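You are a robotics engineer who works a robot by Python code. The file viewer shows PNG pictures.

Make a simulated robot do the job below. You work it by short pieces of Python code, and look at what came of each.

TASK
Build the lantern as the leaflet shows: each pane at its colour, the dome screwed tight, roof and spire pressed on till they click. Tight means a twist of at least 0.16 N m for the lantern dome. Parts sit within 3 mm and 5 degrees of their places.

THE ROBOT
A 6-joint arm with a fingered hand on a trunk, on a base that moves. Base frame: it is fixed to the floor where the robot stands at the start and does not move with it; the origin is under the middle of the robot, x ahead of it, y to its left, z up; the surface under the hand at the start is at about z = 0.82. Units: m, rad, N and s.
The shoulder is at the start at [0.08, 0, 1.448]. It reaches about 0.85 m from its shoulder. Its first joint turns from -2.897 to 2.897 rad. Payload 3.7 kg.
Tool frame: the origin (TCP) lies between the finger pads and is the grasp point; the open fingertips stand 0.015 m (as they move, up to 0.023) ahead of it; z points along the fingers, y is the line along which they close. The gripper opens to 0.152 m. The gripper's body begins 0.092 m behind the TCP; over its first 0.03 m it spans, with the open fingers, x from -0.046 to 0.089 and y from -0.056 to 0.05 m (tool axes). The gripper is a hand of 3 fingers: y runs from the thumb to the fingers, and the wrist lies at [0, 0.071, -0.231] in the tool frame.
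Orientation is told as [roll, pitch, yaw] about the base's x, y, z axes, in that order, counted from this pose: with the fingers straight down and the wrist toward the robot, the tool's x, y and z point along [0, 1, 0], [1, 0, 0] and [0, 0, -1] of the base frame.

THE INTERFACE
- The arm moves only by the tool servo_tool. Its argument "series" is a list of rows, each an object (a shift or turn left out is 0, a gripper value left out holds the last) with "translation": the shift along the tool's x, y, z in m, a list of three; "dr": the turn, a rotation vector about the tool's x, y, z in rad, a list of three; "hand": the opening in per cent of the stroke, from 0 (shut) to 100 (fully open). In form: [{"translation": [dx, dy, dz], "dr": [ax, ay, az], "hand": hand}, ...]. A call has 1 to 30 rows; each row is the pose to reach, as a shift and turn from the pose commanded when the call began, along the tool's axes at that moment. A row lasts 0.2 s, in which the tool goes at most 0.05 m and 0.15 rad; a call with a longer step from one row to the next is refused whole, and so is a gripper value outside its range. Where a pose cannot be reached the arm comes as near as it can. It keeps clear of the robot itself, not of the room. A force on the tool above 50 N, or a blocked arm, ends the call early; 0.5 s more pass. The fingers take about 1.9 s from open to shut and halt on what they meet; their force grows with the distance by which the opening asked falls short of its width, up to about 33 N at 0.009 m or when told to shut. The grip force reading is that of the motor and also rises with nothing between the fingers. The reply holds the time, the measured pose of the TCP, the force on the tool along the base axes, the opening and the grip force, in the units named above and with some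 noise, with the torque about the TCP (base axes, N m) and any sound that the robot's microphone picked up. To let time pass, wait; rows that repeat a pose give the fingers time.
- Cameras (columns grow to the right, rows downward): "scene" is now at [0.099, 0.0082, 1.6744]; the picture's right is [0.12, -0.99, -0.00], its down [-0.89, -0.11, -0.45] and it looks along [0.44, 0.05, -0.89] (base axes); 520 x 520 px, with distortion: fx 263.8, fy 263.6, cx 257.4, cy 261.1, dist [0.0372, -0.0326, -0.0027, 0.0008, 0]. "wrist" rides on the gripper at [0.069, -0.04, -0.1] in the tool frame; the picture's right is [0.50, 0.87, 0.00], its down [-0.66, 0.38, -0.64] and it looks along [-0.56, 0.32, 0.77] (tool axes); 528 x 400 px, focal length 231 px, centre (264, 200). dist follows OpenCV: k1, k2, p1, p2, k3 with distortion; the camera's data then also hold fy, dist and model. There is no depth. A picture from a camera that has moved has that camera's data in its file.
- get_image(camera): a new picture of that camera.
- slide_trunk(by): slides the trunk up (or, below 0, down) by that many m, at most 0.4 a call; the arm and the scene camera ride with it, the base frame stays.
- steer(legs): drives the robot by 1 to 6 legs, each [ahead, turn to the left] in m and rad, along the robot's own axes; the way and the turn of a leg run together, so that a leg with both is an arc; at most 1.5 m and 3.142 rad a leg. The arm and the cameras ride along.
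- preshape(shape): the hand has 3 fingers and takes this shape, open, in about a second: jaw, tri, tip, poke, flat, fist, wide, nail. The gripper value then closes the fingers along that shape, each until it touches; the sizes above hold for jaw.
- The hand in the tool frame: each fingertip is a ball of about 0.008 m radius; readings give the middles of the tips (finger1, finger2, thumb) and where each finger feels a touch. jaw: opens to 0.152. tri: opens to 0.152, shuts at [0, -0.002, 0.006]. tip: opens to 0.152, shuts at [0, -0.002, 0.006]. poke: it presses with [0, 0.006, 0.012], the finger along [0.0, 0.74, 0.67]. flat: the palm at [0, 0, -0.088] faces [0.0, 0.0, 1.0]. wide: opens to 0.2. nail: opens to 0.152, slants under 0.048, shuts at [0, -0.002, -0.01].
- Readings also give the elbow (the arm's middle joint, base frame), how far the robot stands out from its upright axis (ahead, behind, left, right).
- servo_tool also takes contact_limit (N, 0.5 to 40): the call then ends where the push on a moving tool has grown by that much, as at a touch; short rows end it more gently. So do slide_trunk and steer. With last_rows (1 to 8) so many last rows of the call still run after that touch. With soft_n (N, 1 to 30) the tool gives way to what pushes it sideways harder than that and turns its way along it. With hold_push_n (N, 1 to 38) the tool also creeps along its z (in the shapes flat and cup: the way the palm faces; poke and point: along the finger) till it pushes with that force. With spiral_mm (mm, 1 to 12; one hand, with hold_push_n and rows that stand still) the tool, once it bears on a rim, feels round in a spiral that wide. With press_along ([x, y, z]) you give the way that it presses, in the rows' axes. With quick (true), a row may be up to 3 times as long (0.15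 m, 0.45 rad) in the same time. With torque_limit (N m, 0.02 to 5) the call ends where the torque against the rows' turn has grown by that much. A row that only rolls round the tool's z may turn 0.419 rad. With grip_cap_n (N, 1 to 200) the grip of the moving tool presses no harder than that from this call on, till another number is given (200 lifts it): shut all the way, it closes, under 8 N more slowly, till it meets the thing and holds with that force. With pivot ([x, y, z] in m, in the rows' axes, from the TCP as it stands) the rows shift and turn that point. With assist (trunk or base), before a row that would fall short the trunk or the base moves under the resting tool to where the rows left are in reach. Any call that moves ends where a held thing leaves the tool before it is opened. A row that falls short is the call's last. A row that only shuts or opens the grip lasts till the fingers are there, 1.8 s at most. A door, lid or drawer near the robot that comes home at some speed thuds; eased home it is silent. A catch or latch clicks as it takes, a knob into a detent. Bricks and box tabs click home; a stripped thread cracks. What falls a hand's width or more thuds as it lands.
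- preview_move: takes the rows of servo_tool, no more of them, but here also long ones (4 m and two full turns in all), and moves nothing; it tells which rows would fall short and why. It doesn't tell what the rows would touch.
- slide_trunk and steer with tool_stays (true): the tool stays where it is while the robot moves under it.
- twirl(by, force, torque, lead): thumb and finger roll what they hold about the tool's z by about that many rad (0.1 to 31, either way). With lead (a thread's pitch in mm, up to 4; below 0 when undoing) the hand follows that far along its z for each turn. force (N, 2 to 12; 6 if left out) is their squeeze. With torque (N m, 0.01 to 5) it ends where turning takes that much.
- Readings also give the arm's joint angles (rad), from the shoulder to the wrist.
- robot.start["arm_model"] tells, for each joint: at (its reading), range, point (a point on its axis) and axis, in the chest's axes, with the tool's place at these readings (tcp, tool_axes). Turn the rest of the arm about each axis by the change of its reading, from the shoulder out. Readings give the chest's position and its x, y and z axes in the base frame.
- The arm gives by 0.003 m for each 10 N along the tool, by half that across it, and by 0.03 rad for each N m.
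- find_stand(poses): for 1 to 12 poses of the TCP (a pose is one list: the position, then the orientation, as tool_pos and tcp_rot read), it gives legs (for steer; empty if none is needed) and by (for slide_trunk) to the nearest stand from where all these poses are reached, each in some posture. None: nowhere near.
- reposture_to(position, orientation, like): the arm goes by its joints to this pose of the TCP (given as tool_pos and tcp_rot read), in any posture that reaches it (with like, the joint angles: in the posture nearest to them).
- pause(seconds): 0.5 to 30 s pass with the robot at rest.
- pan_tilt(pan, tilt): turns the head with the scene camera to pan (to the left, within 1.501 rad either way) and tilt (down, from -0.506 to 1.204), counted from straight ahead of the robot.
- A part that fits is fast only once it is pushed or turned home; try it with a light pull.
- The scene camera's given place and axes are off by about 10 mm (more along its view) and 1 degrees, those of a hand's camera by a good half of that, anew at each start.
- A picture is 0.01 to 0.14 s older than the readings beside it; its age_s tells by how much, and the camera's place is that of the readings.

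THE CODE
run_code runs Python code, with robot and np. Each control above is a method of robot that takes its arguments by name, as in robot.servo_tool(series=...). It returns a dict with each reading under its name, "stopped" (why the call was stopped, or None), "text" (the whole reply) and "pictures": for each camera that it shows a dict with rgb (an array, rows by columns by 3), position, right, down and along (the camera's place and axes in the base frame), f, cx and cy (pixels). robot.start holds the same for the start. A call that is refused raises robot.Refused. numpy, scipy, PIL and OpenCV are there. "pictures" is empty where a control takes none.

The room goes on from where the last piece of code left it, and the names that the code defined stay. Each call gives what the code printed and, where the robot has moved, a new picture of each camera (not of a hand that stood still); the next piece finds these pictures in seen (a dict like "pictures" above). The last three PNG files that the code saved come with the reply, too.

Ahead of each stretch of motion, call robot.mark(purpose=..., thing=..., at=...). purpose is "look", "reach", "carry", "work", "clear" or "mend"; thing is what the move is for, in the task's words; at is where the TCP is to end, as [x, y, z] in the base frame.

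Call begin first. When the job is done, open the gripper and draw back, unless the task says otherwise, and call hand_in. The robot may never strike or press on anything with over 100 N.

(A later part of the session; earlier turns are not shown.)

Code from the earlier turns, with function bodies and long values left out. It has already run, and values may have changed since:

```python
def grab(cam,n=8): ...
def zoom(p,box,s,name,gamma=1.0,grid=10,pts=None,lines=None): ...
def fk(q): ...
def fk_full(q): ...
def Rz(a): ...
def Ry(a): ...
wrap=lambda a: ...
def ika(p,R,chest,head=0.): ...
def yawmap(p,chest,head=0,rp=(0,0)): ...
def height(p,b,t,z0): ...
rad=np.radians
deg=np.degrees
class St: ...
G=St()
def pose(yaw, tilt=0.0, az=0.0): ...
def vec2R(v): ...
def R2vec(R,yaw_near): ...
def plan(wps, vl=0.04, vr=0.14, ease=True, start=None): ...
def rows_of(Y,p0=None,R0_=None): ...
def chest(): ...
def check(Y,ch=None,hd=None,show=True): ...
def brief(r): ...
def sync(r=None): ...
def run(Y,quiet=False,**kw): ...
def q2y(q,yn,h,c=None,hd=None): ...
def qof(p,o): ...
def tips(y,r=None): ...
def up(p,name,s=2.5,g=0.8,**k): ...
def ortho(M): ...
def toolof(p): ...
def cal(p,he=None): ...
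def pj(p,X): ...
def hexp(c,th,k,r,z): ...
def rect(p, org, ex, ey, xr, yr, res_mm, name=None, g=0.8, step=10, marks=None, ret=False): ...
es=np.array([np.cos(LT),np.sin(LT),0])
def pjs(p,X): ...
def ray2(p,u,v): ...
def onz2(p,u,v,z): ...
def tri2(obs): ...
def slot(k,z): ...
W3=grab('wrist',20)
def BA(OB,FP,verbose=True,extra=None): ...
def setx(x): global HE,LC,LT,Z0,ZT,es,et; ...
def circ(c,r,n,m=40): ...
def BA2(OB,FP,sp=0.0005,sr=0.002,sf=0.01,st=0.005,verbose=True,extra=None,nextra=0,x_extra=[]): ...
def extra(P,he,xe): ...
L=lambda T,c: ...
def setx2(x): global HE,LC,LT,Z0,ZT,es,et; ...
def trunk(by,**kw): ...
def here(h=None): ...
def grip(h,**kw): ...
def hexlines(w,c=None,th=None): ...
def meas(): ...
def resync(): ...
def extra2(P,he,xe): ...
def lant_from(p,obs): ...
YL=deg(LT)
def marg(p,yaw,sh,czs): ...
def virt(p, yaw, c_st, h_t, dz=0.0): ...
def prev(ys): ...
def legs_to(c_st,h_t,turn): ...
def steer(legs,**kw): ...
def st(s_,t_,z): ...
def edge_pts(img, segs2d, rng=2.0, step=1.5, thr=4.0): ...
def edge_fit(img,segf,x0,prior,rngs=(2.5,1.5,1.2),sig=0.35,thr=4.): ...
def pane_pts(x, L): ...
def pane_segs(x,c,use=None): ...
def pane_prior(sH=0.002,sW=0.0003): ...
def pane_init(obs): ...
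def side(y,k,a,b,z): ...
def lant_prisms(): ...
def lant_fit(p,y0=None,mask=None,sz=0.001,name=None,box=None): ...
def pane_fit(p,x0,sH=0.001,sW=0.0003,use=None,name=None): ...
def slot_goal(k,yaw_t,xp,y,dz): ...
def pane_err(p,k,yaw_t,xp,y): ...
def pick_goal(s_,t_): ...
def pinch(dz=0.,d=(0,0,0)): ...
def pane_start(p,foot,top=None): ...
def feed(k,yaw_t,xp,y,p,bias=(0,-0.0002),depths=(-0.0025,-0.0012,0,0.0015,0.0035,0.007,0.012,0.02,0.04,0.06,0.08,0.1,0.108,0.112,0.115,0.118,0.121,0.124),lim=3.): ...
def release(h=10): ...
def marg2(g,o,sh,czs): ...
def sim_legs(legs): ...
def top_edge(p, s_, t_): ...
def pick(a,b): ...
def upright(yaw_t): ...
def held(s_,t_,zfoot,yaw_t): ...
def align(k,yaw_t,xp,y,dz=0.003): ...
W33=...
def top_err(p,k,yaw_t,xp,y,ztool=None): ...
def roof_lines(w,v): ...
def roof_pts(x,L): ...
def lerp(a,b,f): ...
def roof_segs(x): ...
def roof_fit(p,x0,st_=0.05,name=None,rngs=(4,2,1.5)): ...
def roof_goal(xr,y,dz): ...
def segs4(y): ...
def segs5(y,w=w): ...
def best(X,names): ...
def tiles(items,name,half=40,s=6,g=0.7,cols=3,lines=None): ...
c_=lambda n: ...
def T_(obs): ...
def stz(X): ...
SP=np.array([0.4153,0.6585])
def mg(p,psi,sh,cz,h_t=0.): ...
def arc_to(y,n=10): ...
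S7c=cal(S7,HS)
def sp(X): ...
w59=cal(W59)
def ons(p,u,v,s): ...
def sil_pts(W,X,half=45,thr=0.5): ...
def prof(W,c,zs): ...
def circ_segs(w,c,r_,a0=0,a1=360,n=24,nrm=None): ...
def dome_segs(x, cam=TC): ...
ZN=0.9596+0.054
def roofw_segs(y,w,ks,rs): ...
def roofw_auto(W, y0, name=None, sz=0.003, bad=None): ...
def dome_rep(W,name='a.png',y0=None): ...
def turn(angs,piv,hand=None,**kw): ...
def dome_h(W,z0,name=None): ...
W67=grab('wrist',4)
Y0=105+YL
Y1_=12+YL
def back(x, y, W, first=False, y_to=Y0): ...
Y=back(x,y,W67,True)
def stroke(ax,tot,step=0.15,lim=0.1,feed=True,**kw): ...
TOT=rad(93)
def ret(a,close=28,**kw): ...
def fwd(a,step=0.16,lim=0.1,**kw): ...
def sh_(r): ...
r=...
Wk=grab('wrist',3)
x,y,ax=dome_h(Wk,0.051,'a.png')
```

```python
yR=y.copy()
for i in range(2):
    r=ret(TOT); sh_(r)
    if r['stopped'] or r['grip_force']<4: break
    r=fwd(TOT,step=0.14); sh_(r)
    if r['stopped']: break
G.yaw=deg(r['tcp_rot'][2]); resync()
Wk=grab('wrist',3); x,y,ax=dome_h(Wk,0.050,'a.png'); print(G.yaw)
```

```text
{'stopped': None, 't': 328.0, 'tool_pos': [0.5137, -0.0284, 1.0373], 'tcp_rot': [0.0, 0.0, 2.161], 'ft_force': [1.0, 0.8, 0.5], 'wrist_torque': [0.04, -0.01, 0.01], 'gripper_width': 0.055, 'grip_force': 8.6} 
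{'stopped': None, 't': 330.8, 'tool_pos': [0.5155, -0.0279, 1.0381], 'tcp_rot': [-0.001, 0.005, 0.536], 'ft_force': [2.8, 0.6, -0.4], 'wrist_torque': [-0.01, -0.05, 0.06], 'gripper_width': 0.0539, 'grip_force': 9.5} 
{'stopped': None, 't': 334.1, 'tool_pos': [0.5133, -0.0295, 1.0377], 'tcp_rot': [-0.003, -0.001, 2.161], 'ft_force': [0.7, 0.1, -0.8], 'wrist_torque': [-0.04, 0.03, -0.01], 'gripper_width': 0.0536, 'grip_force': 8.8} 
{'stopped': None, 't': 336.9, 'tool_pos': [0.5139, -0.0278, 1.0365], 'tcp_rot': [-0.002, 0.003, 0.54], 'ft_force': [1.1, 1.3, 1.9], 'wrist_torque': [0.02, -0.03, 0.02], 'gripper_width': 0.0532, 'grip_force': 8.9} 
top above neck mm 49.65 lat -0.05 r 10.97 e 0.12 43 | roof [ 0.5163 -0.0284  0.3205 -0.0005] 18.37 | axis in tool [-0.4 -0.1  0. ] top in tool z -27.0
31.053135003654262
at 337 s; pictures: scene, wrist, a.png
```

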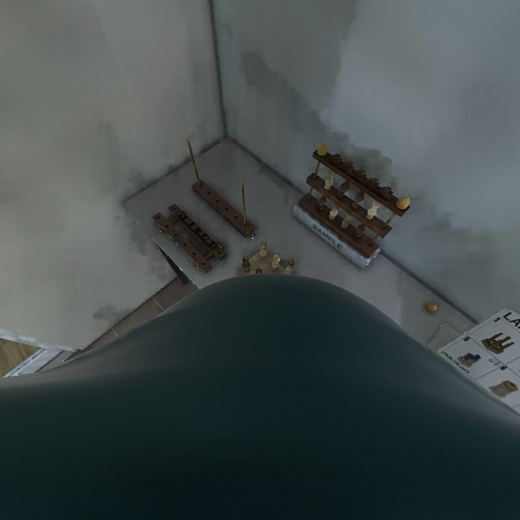

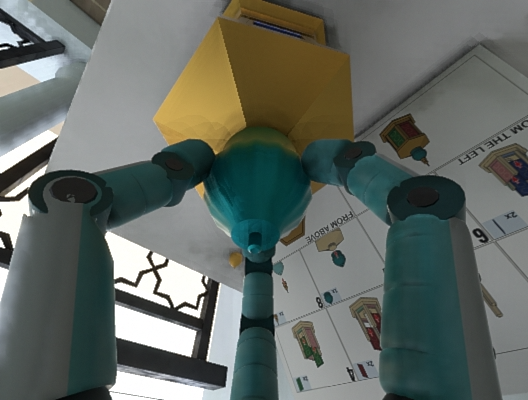

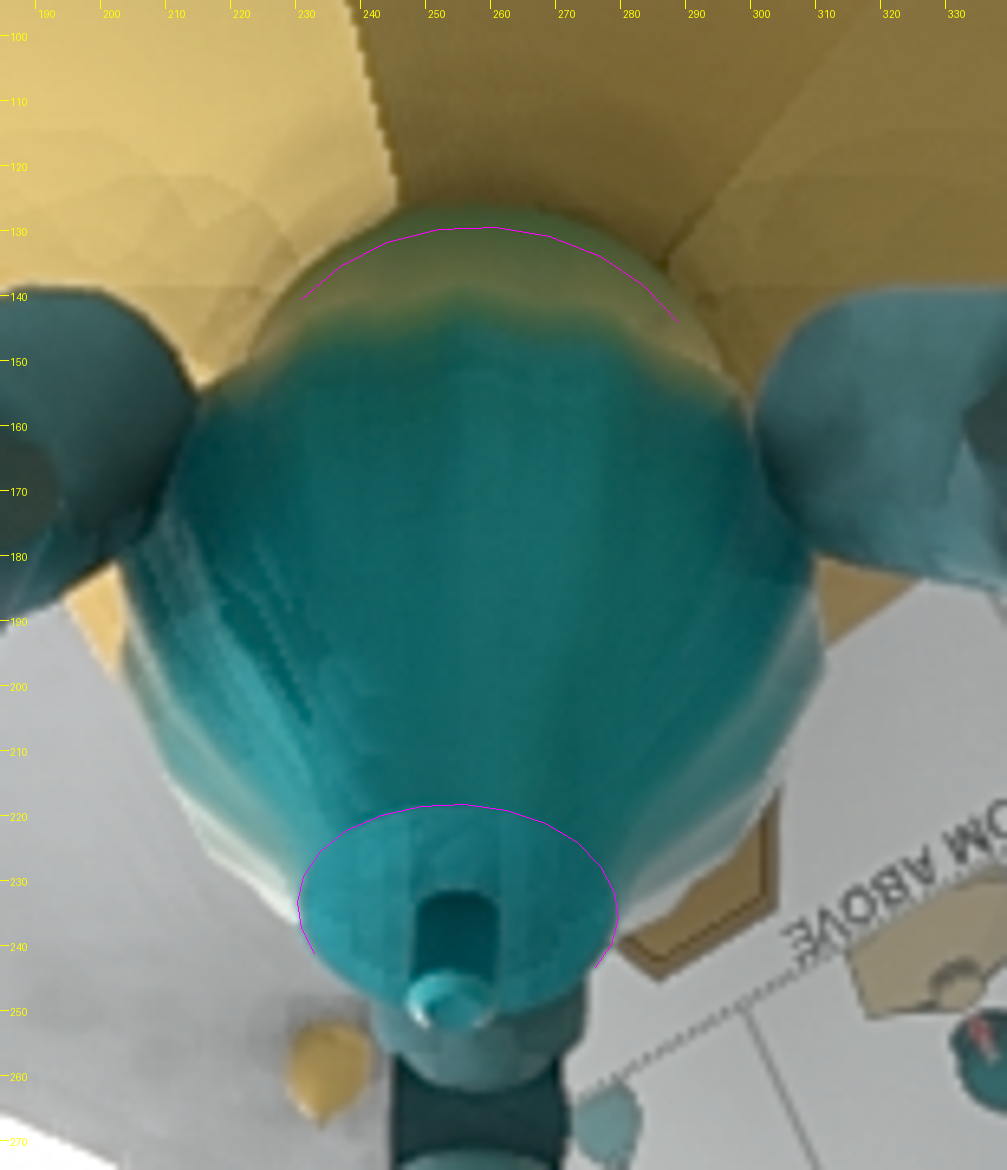

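```python
yR=y.copy()
for i in range(2):
    r=ret(TOT); sh_(r)
    if r['stopped'] or r['grip_force']<4: break
    r=fwd(TOT,step=0.12); sh_(r)
    if r['stopped']: break
G.yaw=deg(r['tcp_rot'][2]); resync()
Wk=grab('wrist',3); x,y,ax=dome_h(Wk,0.049,'a.png'); print(G.yaw)
```

```text
{'stopped': None, 't': 340.4, 'tool_pos': [0.5155, -0.0294, 1.037], 'tcp_rot': [-0.001, 0.0, 2.161], 'ft_force': [1.4, 0.0, 0.0], 'wrist_torque': [0.01, -0.02, -0.02], 'gripper_width': 0.0533, 'grip_force': 9.5} 
{'stopped': None, 't': 343.7, 'tool_pos': [0.5152, -0.0281, 1.0357], 'tcp_rot': [-0.003, 0.001, 0.542], 'ft_force': [3.4, 0.6, 1.0], 'wrist_torque': [0.0, -0.07, 0.04], 'gripper_width': 0.0531, 'grip_force': 8.7} 
{'stopped': None, 't': 347.0, 'tool_pos': [0.5145, -0.0283, 1.0353], 'tcp_rot': [0.003, -0.001, 2.16], 'ft_force': [0.8, 0.6, 0.1], 'wrist_torque': [-0.03, -0.05, 0.0], 'gripper_width': 0.0547, 'grip_force': 9.2} 
{'stopped': 'stopped in row 10: the torque grew by the amount asked; the commanded pose is now the measured one', 't': 349.4, 'tool_pos': [0.5147, -0.028, 1.0348], 'tcp_rot': [0.0, -0.002, 1.223], 'ft_force': [1.2, -1.6, 1.4], 'wrist_torque': [-0.02, -0.02, -0.15], 'gripper_width': 0.0546, 'grip_force': 9.0} 
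stopped in row 10: the torque grew by the amount asked; the commanded pose is now the measured one
top above neck mm 48.19 lat -0.06 r 10.91 e 0.16 45 | roof [ 0.514  -0.0286  0.3291  0.0005] 18.86 | axis in tool [-0.2 -0.4 -0. ] top in tool z -28.0
70.13161989798294
at 349 s; pictures: scene, wrist, a.png
```

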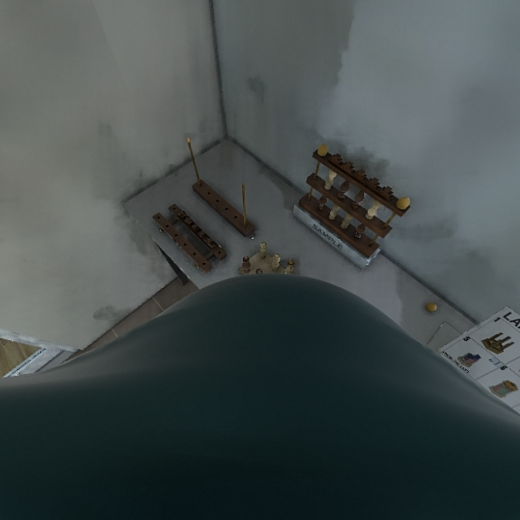

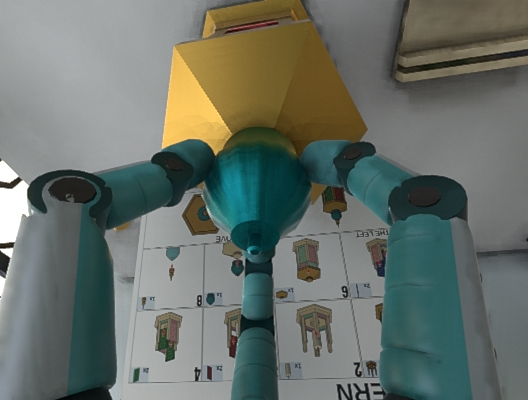

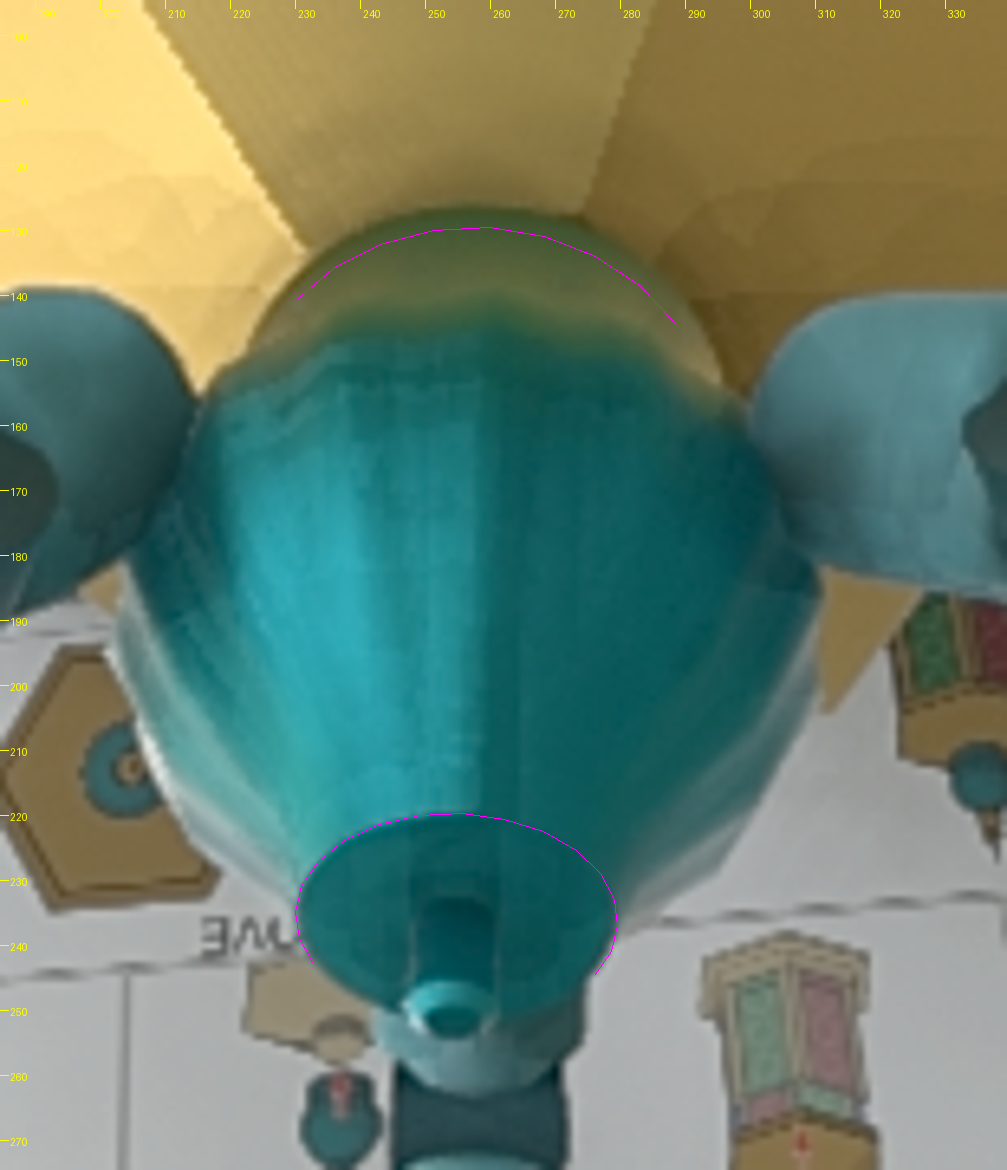

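```python
for i in range(3):
    q=robot.get_image(camera='wrist'); print({k:q.get(k) for k in ('t','ft_force','wrist_torque','tcp_rot')}, q['text'][:200])
```

```text
{'t': None, 'ft_force': None, 'wrist_torque': None, 'tcp_rot': None} taken
{'t': None, 'ft_force': None, 'wrist_torque': None, 'tcp_rot': None} taken
{'t': None, 'ft_force': None, 'wrist_torque': None, 'tcp_rot': None} taken
at 349 s; pictures: none, as the robot has not moved
```

```python
rows=[dict(dr=[0,0,a],hand=24) for a in (0.01,0.03,0.05,0.07,0.09,0.11,0.13,0.15)]
r=robot.servo_tool(series=rows,hold_push_n=10,torque_limit=0.38,grip_cap_n=16); G.last=r; sh_(r); print(r['text'][:400])
G.yaw=deg(r['tcp_rot'][2]); resync()
Wk2=grab('wrist',3); x,y,ax=dome_h(Wk2,0.048,'a.png'); print(G.yaw)
```

```text
{'stopped': None, 't': 352.4, 'tool_pos': [0.5151, -0.0291, 1.0341], 'tcp_rot': [-0.002, 0.0, 1.091], 'ft_force': [0.6, 0.4, 8.5], 'wrist_torque': [0.01, -0.03, 0.26], 'gripper_width': 0.0543, 'grip_force': 16.1} 
t: 352.4
tool_pos: [0.5151, -0.0291, 1.0341]
tcp_rot: [-0.002, 0.0, 1.091]
ft_force: [0.6, 0.4, 8.5]
wrist_torque: [0.01, -0.03, 0.26]
gripper_width: 0.0543
grip_force: 16.1
shape: tip
fingertips: [[0.0285, 0.015, 0.0045], [-0.0299, 0.0175, 0.0049], [0.0002, -0.0333, 0.0048]]
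touch: [[0.0235, 0.0153, 0.005], [-0.0249, 0.0152, 0.0043], [0.0001, -0.0277, 0.005]]
joint angles: [1.613, 0.717, 0.0, 1.0
top above neck mm 48.06 lat -0.24 r 10.95 e 0.15 41 | roof [ 0.5133 -0.0275  0.3267  0.0013] 18.72 | axis in tool [-0.1 -0.1  0. ] top in tool z -29.1
62.77989998115498
at 352 s; pictures: scene, wrist, a.png
```

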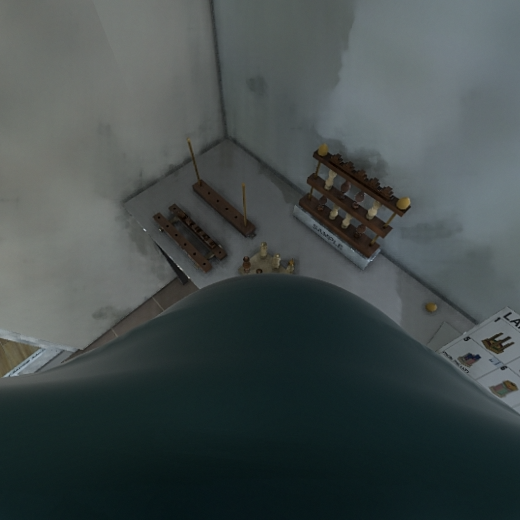

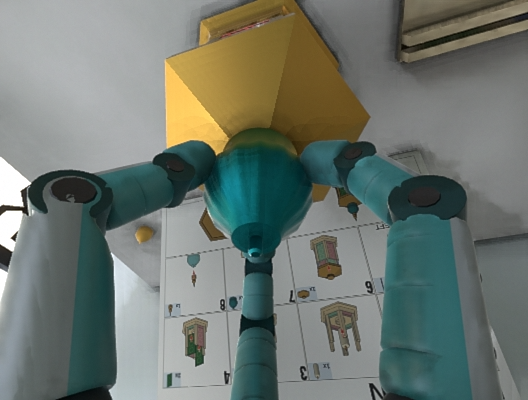

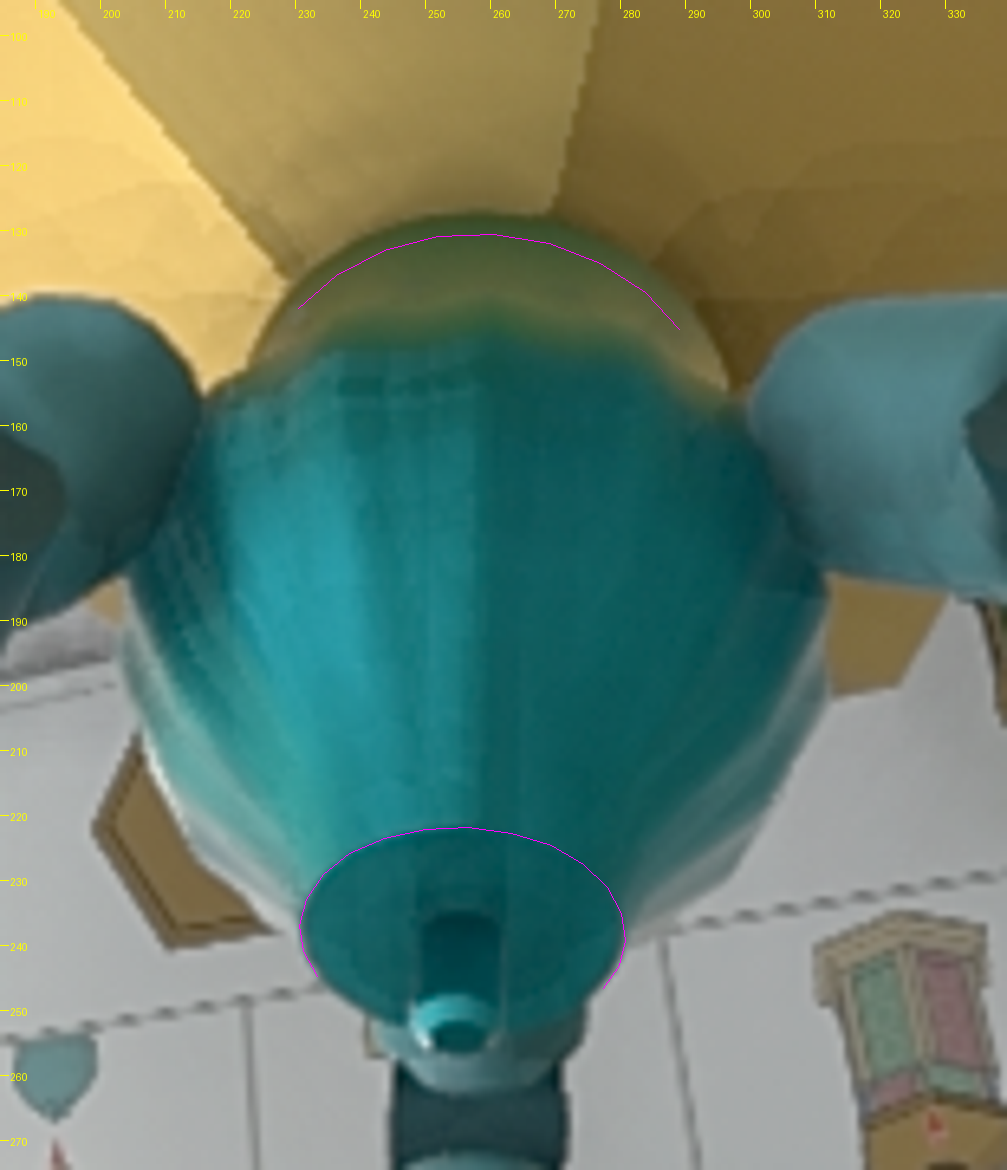

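```python
yR=y.copy(); pD=G.p.copy(); oD=R2vec(G.R,G.yaw); print(pD,oD)
ys=181+YL; lean=-5*es[:2]; os_=np.r_[ys,lean]; Rs=vec2R(os_); print(Rs[:,2]@es)
gs=np.r_[SP,0.838]; hvS=gs-Rs[:,2]*0.068
S0_=np.r_[pD,oD,48]
Ya=plan([(pD+[0,0,0.03],oD,52),(pD+[0,0.008,0.062],oD+[4,0,0],52),(st(0.57,-0.01,1.09),105+YL,45),(st(0.635,0.22,1.04),np.r_[150+YL,lean*0.5],35),(st(0.632,0.43,0.985),np.r_[177+YL,lean],26),(gs-Rs[:,2]*0.115,os_,24),(hvS,os_,23)],start=S0_)
G.h=48
print(np.c_[[stz(y[:3]) for y in Ya],Ya[:,3]-YL,Ya[:,6],[check([y],show=False) for y in Ya]].round(3)); print(prev(Ya))
```

```text
[ 0.5132 -0.0274  1.0338] [62.7799  0.0989 -0.083 ]
-0.08715574274765818
[[  0.476  -0.192   1.053  43.842  51.303   0.273]
 [  0.478  -0.188   1.091  46.317  52.      0.192]
 [  0.486  -0.171   1.096  54.011  51.784   0.199]
 [  0.497  -0.151   1.095  61.736  51.141   0.215]
 [  0.51   -0.129   1.095  69.461  50.269   0.23 ]
 [  0.523  -0.106   1.094  77.186  49.255   0.244]
 [  0.537  -0.082   1.093  84.911  48.144   0.256]
 [  0.551  -0.056   1.092  92.636  46.967   0.266]
 [  0.563  -0.028   1.091 100.361  45.745   0.275]
 [  0.574   0.003   1.089 108.086  44.486   0.281]
 [  0.585   0.036   1.084 115.808  43.068   0.291]
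 [  0.596   0.073   1.077 123.38   41.518   0.304]
 [  0.606   0.109   1.069 130.471  39.942   0.281]
 [  0.616   0.145   1.06  137.164  38.35    0.265]
 [  0.626   0.181   1.05  143.518  36.744   0.255]
 [  0.634   0.217   1.041 149.557  35.123   0.25 ]
 [  0.641   0.254   1.032 155.329  33.469   0.247]
 [  0.643   0.292   1.024 160.813  31.796   0.247]
 [  0.643   0.329   1.015 165.902  30.145   0.253]
 [  0.64    0.366   1.006 170.504  28.551   0.266]
 [  0.636   0.403   0.995 174.505  27.043   0.29 ]
 [  0.63    0.439   0.982 177.723  25.694   0.329]
 [  0.622   0.474   0.968 180.142  24.698   0.383]
 [  0.614   0.489   0.936 181.     23.55    0.443]
 [  0.613   0.489   0.915 181.     23.15    0.471]
 [  0.612   0.488   0.906 181.     23.      0.484]]
every row is in reach
at 352 s; pictures: scene, wrist
```

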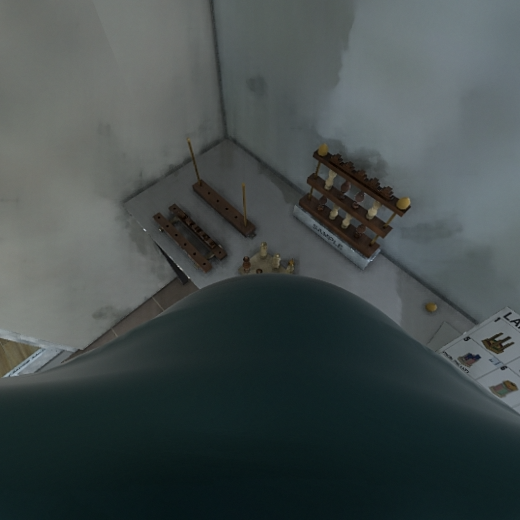

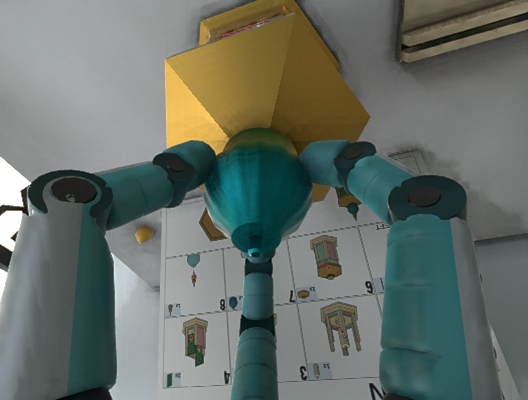

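```python
robot.mark(purpose='clear',thing='dome',at=(pD+[0,0,0.06]).tolist())
r=robot.servo_tool(series=[dict(hand=48)]); G.last=r; sh_(r); resync(); G.h=48
Ya=plan([(pD+[0,0,0.028],oD,52),(pD+[0,0.006,0.062],oD+[4,0,0],52),(st(0.57,-0.01,1.09),105+YL,45),(st(0.635,0.22,1.04),np.r_[150+YL,lean*0.5],35),(st(0.632,0.43,0.985),np.r_[177+YL,lean],26),(gs-Rs[:,2]*0.115,os_,24),(hvS,os_,23)])
# the total turn is under 180 deg, so one call does
print(len(Ya),Ya[:3].round(3))
robot.mark(purpose='reach',thing='spire',at=gs.tolist())
r=run(Ya)
W70=grab('wrist',6); w=cal(W70)
up(W70,'a.png',lines=[pj(w,circ(np.r_[SP,0.82],0.009,[0,0,1])),pj(w,np.array([np.r_[SP,0.82],np.r_[SP,0.8675]]))])
```

```text
{'stopped': None, 't': 354.4, 'tool_pos': [0.5155, -0.0294, 1.0345], 'tcp_rot': [0.002, 0.0, 1.098], 'ft_force': [-0.2, -0.1, -0.8], 'wrist_torque': [0.01, -0.02, 0.0], 'gripper_width': 0.0726, 'grip_force': 0.0} 
26 [[ 0.513 -0.028  1.054 62.784  0.083 -0.067 51.488]
 [ 0.513 -0.024  1.092 65.411  0.099 -0.083 52.   ]
 [ 0.515 -0.007  1.096 73.112  0.097 -0.078 51.765]]
stopped : None | t : 360.2 | tool_pos : [0.4335, 0.6615, 0.8998] | tcp_rot : [-0.003, -0.079, -2.813] | ft_force : [0.2, -0.6, -0.3] | wrist_torque : [0.02, 0.02, -0.01] | gripper_width : 0.0342 | grip_force : 0.2 | fingertips : [[0.0218, 0.0124, 0.0057], [-0.0214, 0.0126, 0.0066], [0.0004, -0.0263, 0.0058]] | joint angles : [0.134, 0.368, 0.0, 1.223, -0.354, -1.077, -2.496] | joints allow a turn about the tool's z of : [1.222, -0.349] | trunk travel left (down, up) : [-0.831, 0.009] | robot x, y, heading : [0.0806, 0.251, 1.023] | chest position : [0.0794, 0.2516, 1.471] | 
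err mm [12.6  1.1 -5.9]
at 360 s; pictures: scene, wrist, a.png
```

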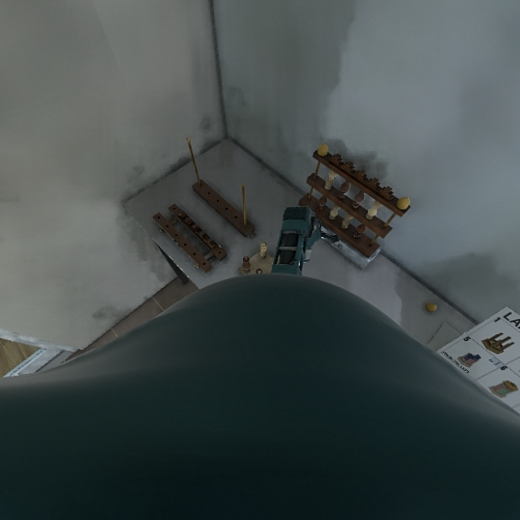

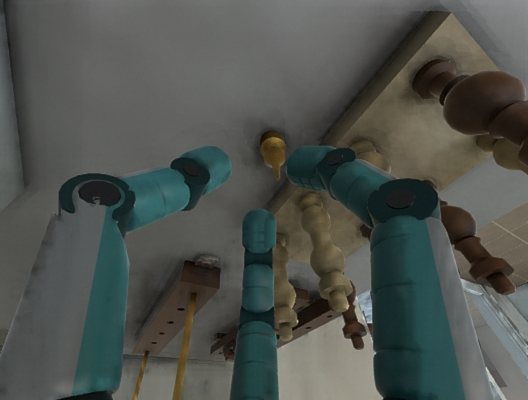

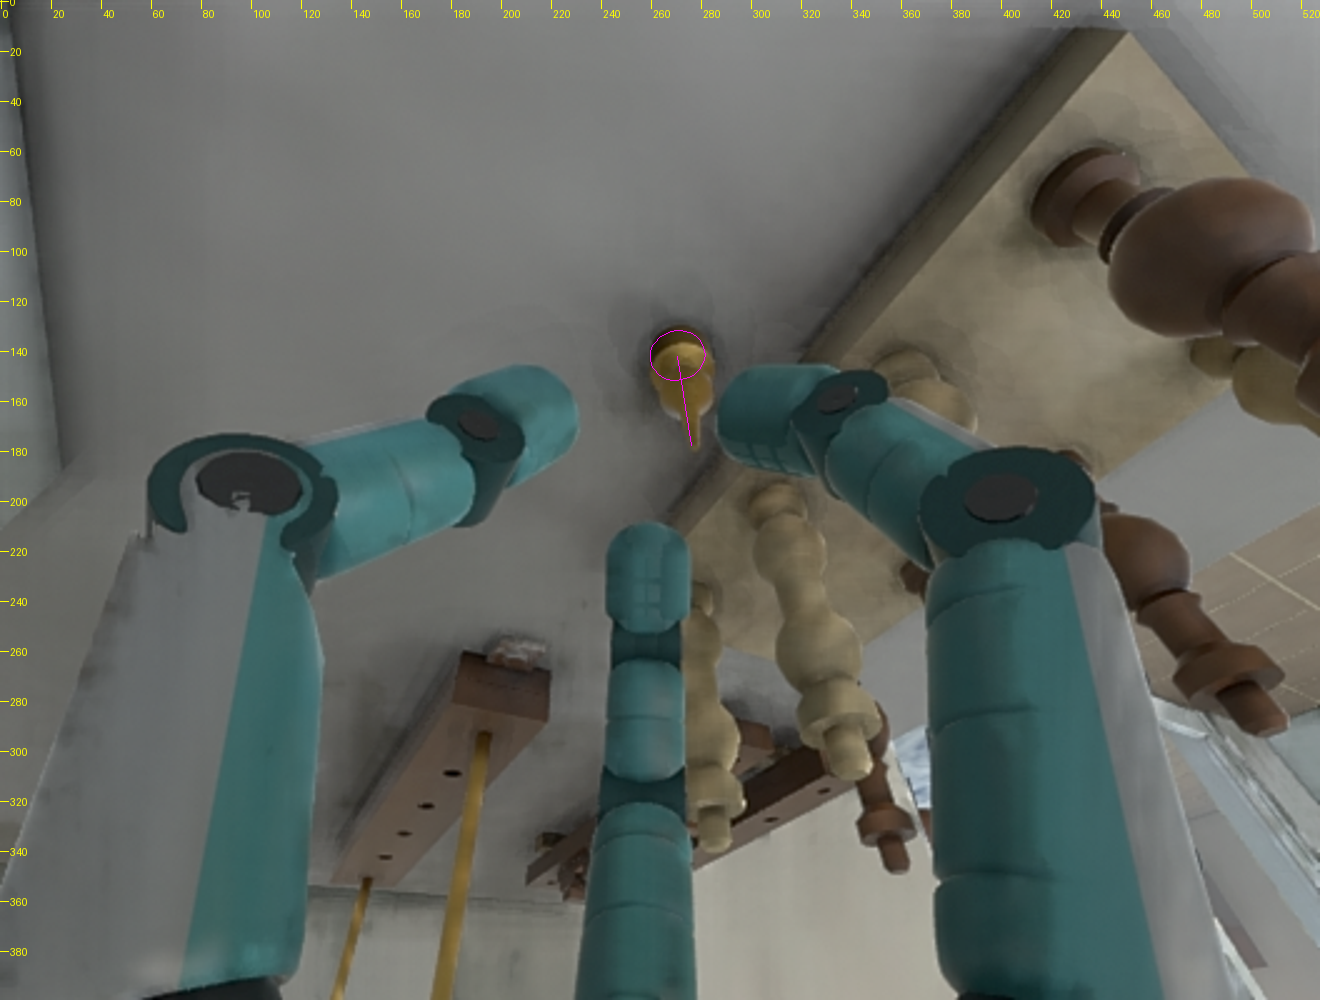

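```python
zoom(W70,(245,120,300,190),16,'a.png',0.6)
p,R=toolof(W70); print(p,stz(p),R2vec(R,200))
X,e=tri2([(w,277.7,178.5),(w59,346.2,285),(cal(W33),22,237.5),(cal(W3),359,319.3)]); print(X,stz(X),e)
X,e=tri2([(w,341,307),(S7c,277.5,245.5)]); print('spindle top',stz(X),e)
X,e=tri2([(w,286,337),(S7c,263.3,232.7)]); print('spindle top',stz(X),e)
print(stz(ons(w,335,287,0.55)),stz(ons(w,341,307,0.55)))
```

```text
[0.4332 0.661  0.8984] [0.6243 0.4847 0.8984] [199.0016  -4.3802  -1.3741]
[0.4152 0.6573 0.8681] [0.6061 0.4869 0.8681] [array([ 0.2, -1.2]), array([-0.6,  0.5]), array([ 1.6, -0.2]), array([0.4, 0.3])]
spindle top [0.5494 0.5143 0.9333] [array([ 0.1, -0.1]), array([-0., -0.])]
spindle top [0.5501 0.5748 0.9336] [array([-0.5,  0.5]), array([0. , 0.2])]
[0.55   0.514  0.9207] [0.55   0.5139 0.9336]
at 360 s; pictures: a.png
```

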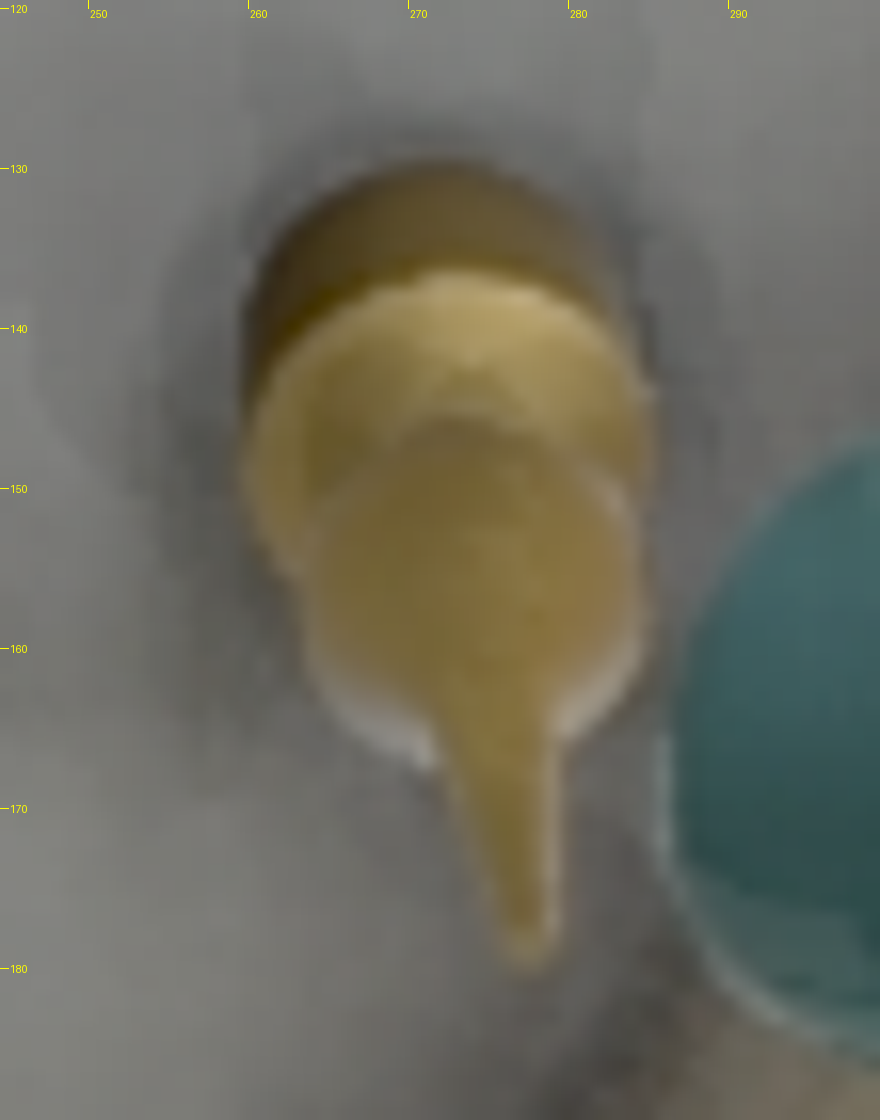

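```python
az=deg(np.arctan2(*(w['position'][:2]-SP)[::-1])); print(az,w['position'])
def sph_segs(w,c,r_,a0,a1,n):
    d=np.array(c)-w['position']; L=np.linalg.norm(d); d/=L; e1=np.cross(d,[0,0,1.]); e1/=np.linalg.norm(e1); e2=np.cross(e1,d)
    a=rad(np.linspace(a0,a1,n+1))[:,None]; uv=pj(w,np.array(c)-d*r_*r_/L+r_*np.sqrt(1-(r_/L)**2)*(np.cos(a)*e1+np.sin(a)*e2)); return [uv[i:i+2] for i in range(n)]
def sp_segs(x):
    return circ_segs(w,[x[0],x[1],0.82],x[2],az-75,az+75,6)+circ_segs(w,[x[0],x[1],0.82+x[3]],x[2],az-100,az+100,8)+sph_segs(w,[x[0],x[1],0.82+x[4]],x[5],-30,55,4)+sph_segs(w,[x[0],x[1],0.82+x[4]],x[5],125,200,4)
x,Q,e,sd=edge_fit(W70['rgb'],sp_segs,np.array([0.4145,0.657,0.0095,0.012,0.025,0.0075]),lambda x:np.zeros(0),rngs=(2.5,1.5,1.2)); print(x.round(4),e,sd.round(4))
xs=x.copy(); zoom(W70,(245,120,300,190),16,'a.png',0.6,lines=sp_segs(x)+[pj(w,np.array([[x[0],x[1],0.82],[x[0],x[1],0.868]]))])
print(ons(w,277.7,179,np.r_[x[:2],0]@es))
zoom(W33,(10,200,60,245),18,'b.png',0.6)
```

```text
-31.094146484903366 [0.4978 0.6088 0.9896]
[0.4155 0.6574 0.0101 0.0116 0.0235 0.0083] 0.20780749203215448 [0.0002 0.0001 0.0001 0.0003 0.0005 0.0001]
[0.4155 0.6575 0.87  ]
at 360 s; pictures: a.png, b.png
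```

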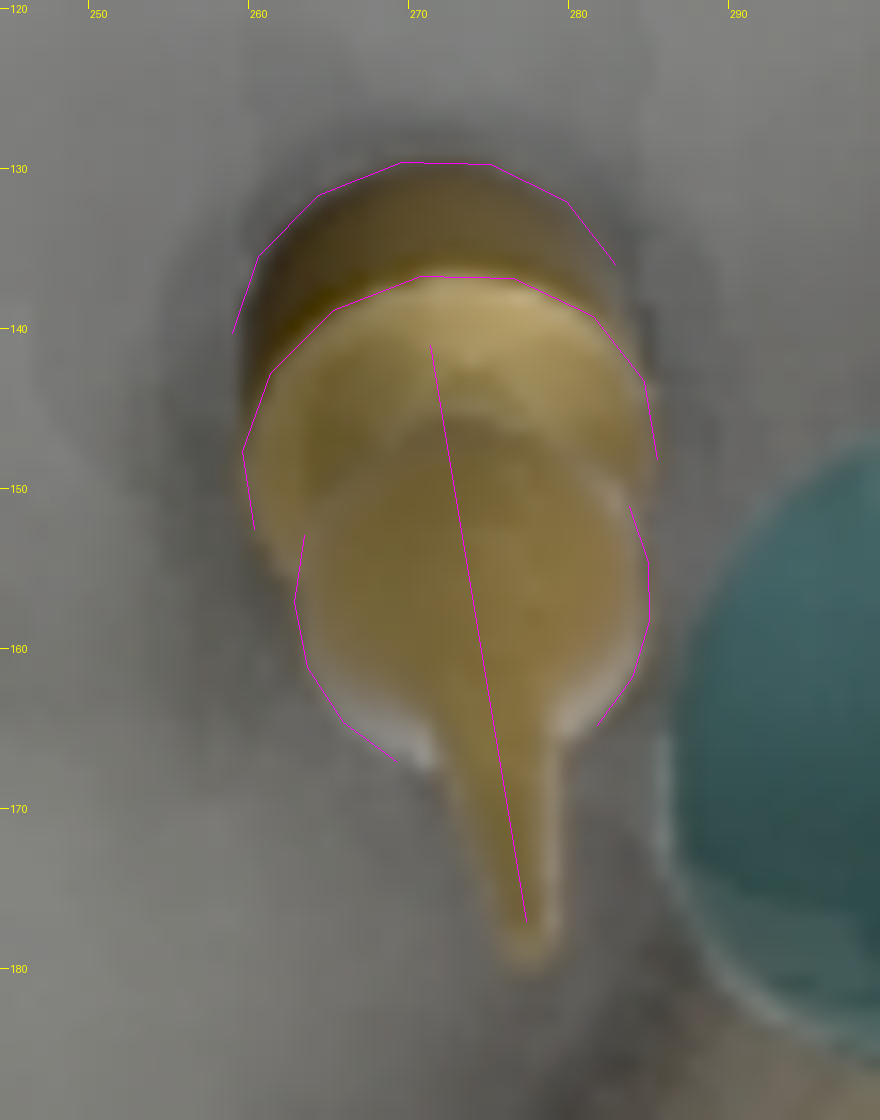

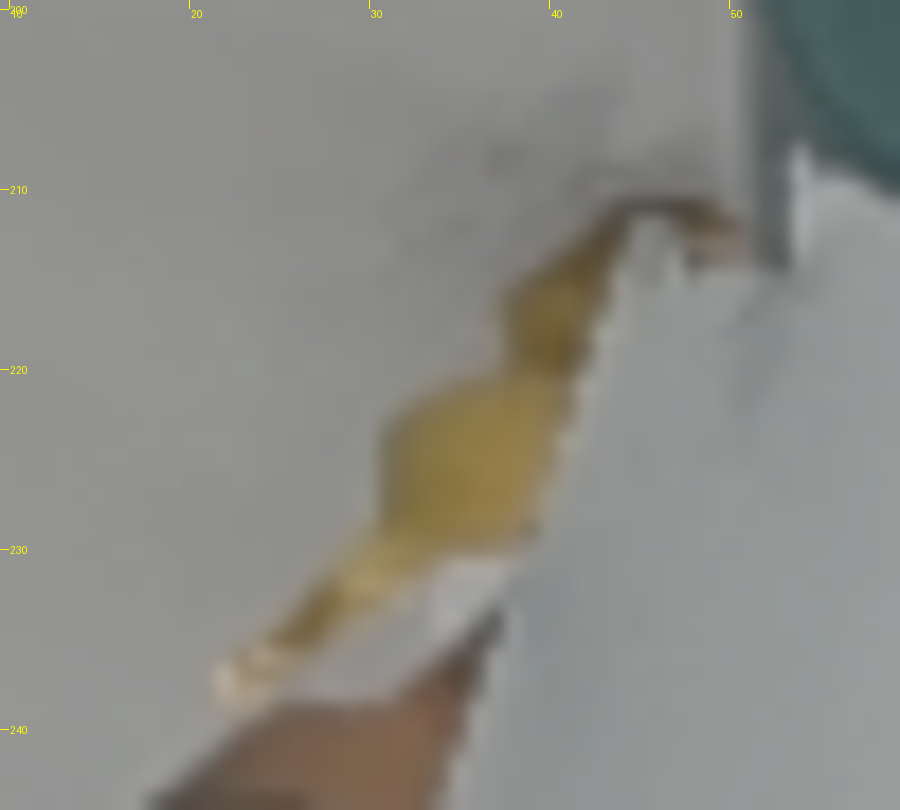

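```python
resync(); G.h=23
os_=np.r_[181+YL,-2*es[:2]]; Rs=vec2R(os_)
gs=np.r_[xs[:2],0.8377]-Rs@np.array([0,0.001,0.006]); print(gs,G.p)
Y=plan([(gs-Rs[:,2]*0.036,os_,23),(gs,os_,22)],vl=0.014); print(Y.round(4)); print(check(Y,show=False))
r=run(Y)
W71=grab('wrist',6); w=cal(W71); p,R=toolof(W71); az=deg(np.arctan2(*(w['position'][:2]-SP)[::-1]))
def sp_fit(W,c0,z0,name='a.png',sz=0.002):
    w=cal(W); az=deg(np.arctan2(*(w['position'][:2]-c0)[::-1]))
    f=lambda x:circ_segs(w,x[:3],0.0101,az-60,az+60,6)+circ_segs(w,x[:3]+[0,0,0.0116],0.0101,az-80,az+80,8)+sph_segs(w,x[:3]+[0,0,0.0235],0.0083,-20,50,4)+sph_segs(w,x[:3]+[0,0,0.0235],0.0083,130,200,4)
    x,Q,e,sd=edge_fit(W['rgb'],f,np.r_[c0,z0],lambda x:np.r_[(x[2]-z0)/sz],rngs=(4,2,1.2))
    uv=pj(w,x+[0,0,0.02])[0].astype(int); zoom(W,(uv[0]-55,uv[1]-45,uv[0]+55,uv[1]+55),10,name,0.6,lines=f(x)+[pj(w,np.array([x,x+[0,0,0.05]]))]); return x,e,sd
x,e,sd=sp_fit(W71,xs[:2],0.82); print(x.round(4),e,sd.round(4),'waist in tool',(R.T@(x+[0,0,0.0177]-p)*1000).round(1))
```

```text
[0.4166 0.6578 0.8437] [0.4332 0.661  0.8984]
[[  0.4287   0.6602   0.8948 199.2795  -3.6413  -1.1588  23.    ]
 [  0.4207   0.6588   0.8867 199.7778  -2.3164  -0.7728  23.    ]
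 [  0.4176   0.6582   0.8759 199.9375  -1.8917  -0.6491  22.981 ]
 [  0.417    0.658    0.8644 199.9375  -1.8917  -0.6491  22.7443]
 [  0.4167   0.6579   0.8529 199.9375  -1.8917  -0.6491  22.3543]
 [  0.4166   0.6578   0.8465 199.9375  -1.8917  -0.6491  22.1121]
 [  0.4166   0.6578   0.8437 199.9375  -1.8917  -0.6491  22.    ]]
0.5199905725646925
stopped : None | t : 361.9 | tool_pos : [0.4189, 0.6581, 0.8465] | tcp_rot : [-0.005, -0.044, -2.796] | ft_force : [-0.1, 0.4, 0.1] | wrist_torque : [-0.02, -0.03, 0.0] | gripper_width : 0.0326 | grip_force : 0.1 | fingertips : [[0.0218, 0.0124, 0.0057], [-0.0214, 0.0126, 0.0066], [-0.0001, -0.0254, 0.0059]] | joint angles : [0.098, 0.339, 0.0, 1.059, -0.447, -0.874, -2.365] | joints allow a turn about the tool's z of : [1.047, -0.349] | trunk travel left (down, up) : [-0.831, 0.009] | robot x, y, heading : [0.0806, 0.251, 1.023] | chest position : [0.0796, 0.2515, 1.471] | 
err mm [2.3 0.3 2.8]
[0.416  0.6587 0.8197] 0.23600799913895174 [0.0002 0.0002 0.0004] waist in tool [-0.4  2.1  9.4]
at 362 s; pictures: scene, wrist, a.png
```

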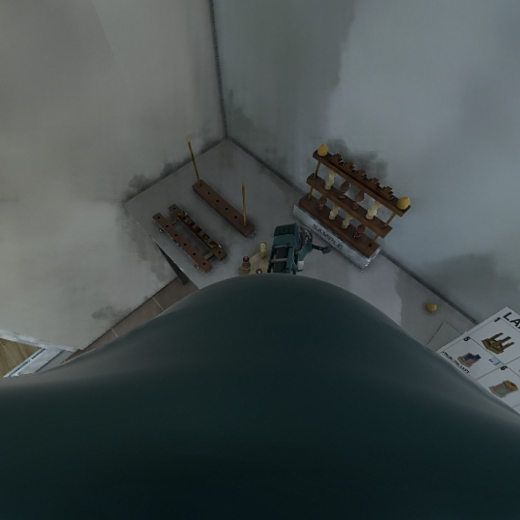

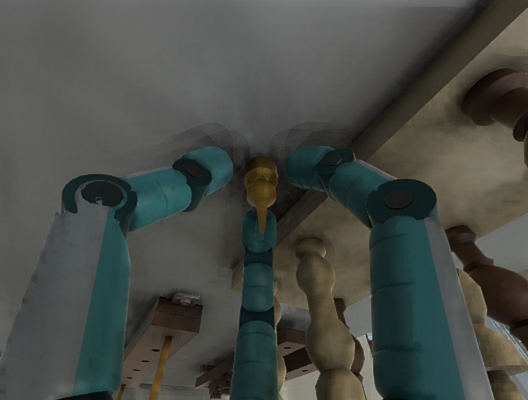

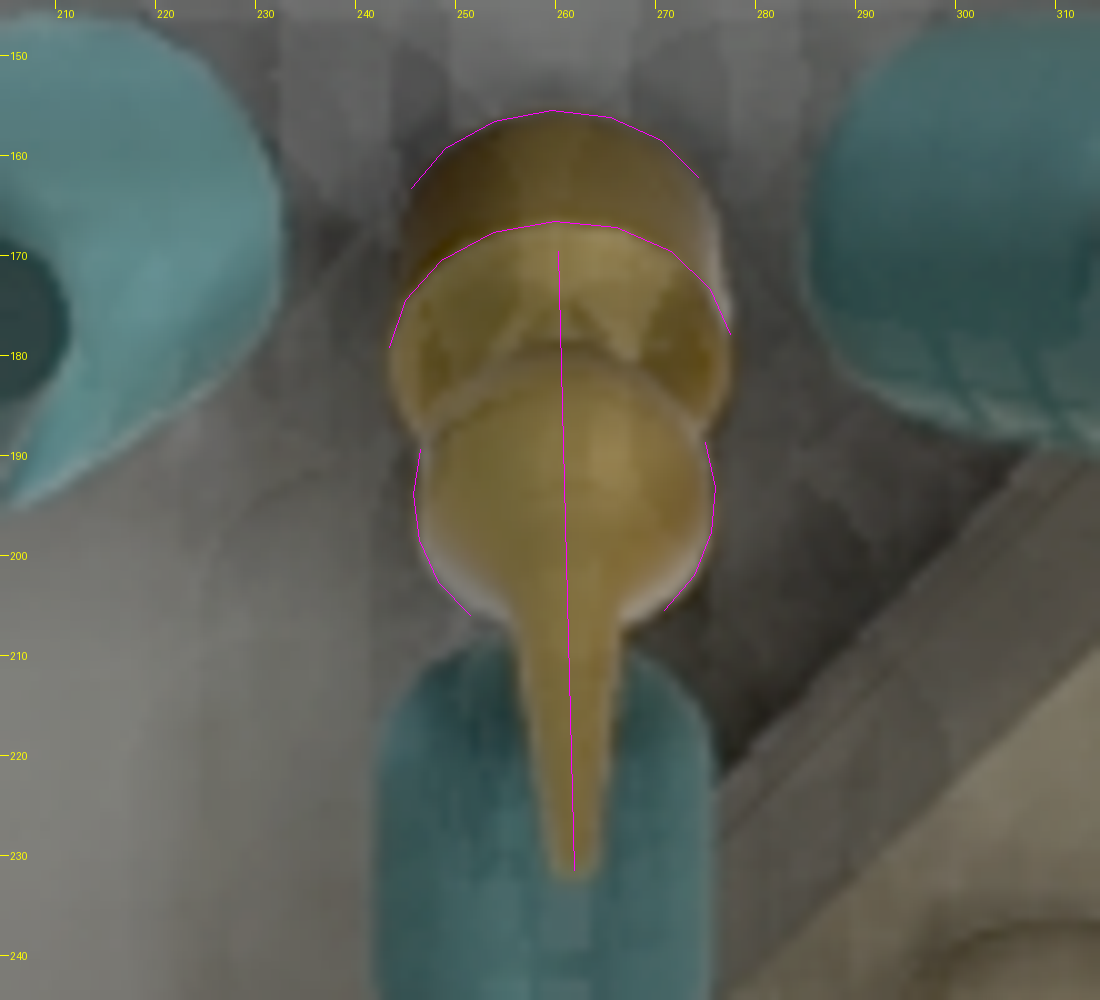

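```python
d=[-0.0004,0.0014,0.0033]
r=robot.servo_tool(series=[dict(translation=d,hand=20),dict(translation=d,hand=18),dict(translation=d,hand=0)],grip_cap_n=10); G.last=r; G.h=0; print(r['text'].split('joint angles')[0])
W72=grab('wrist',6); resync(); p,R=toolof(W72)
x,e,sd=sp_fit(W72,x[:2],0.82); print(x.round(4),e,sd.round(4),'waist in tool',(R.T@(x+[0,0,0.0177]-p)*1000).round(1),R2vec(R,200))
```

```text
t: 363.9
tool_pos: [0.4164, 0.6591, 0.844]
tcp_rot: [-0.005, -0.044, -2.796]
ft_force: [-0.2, -0.2, 0.6]
mean force: [0.18, 0.01, 0.36]
wrist_torque: [-0.01, 0.01, -0.02]
gripper_width: 0.0111
grip_force: 9.8
shape: tip
fingertips: [[0.0103, 0.0062, 0.0061], [-0.0102, 0.0068, 0.0047], [-0.0004, -0.0118, 0.005]]
touch: [[0.0076, 0.0033, 0.0057], [-0.0075, 0.0044, 0.0053], [0.0004, -0.0069, 0.006]]

[0.4141 0.6585 0.8199] 0.2892560456104625 [0.0002 0.0002 0.0004] waist in tool [-0.1  0.9  5.9] [199.8692  -2.3475  -0.6856]
at 364 s; pictures: scene, wrist, a.png
```

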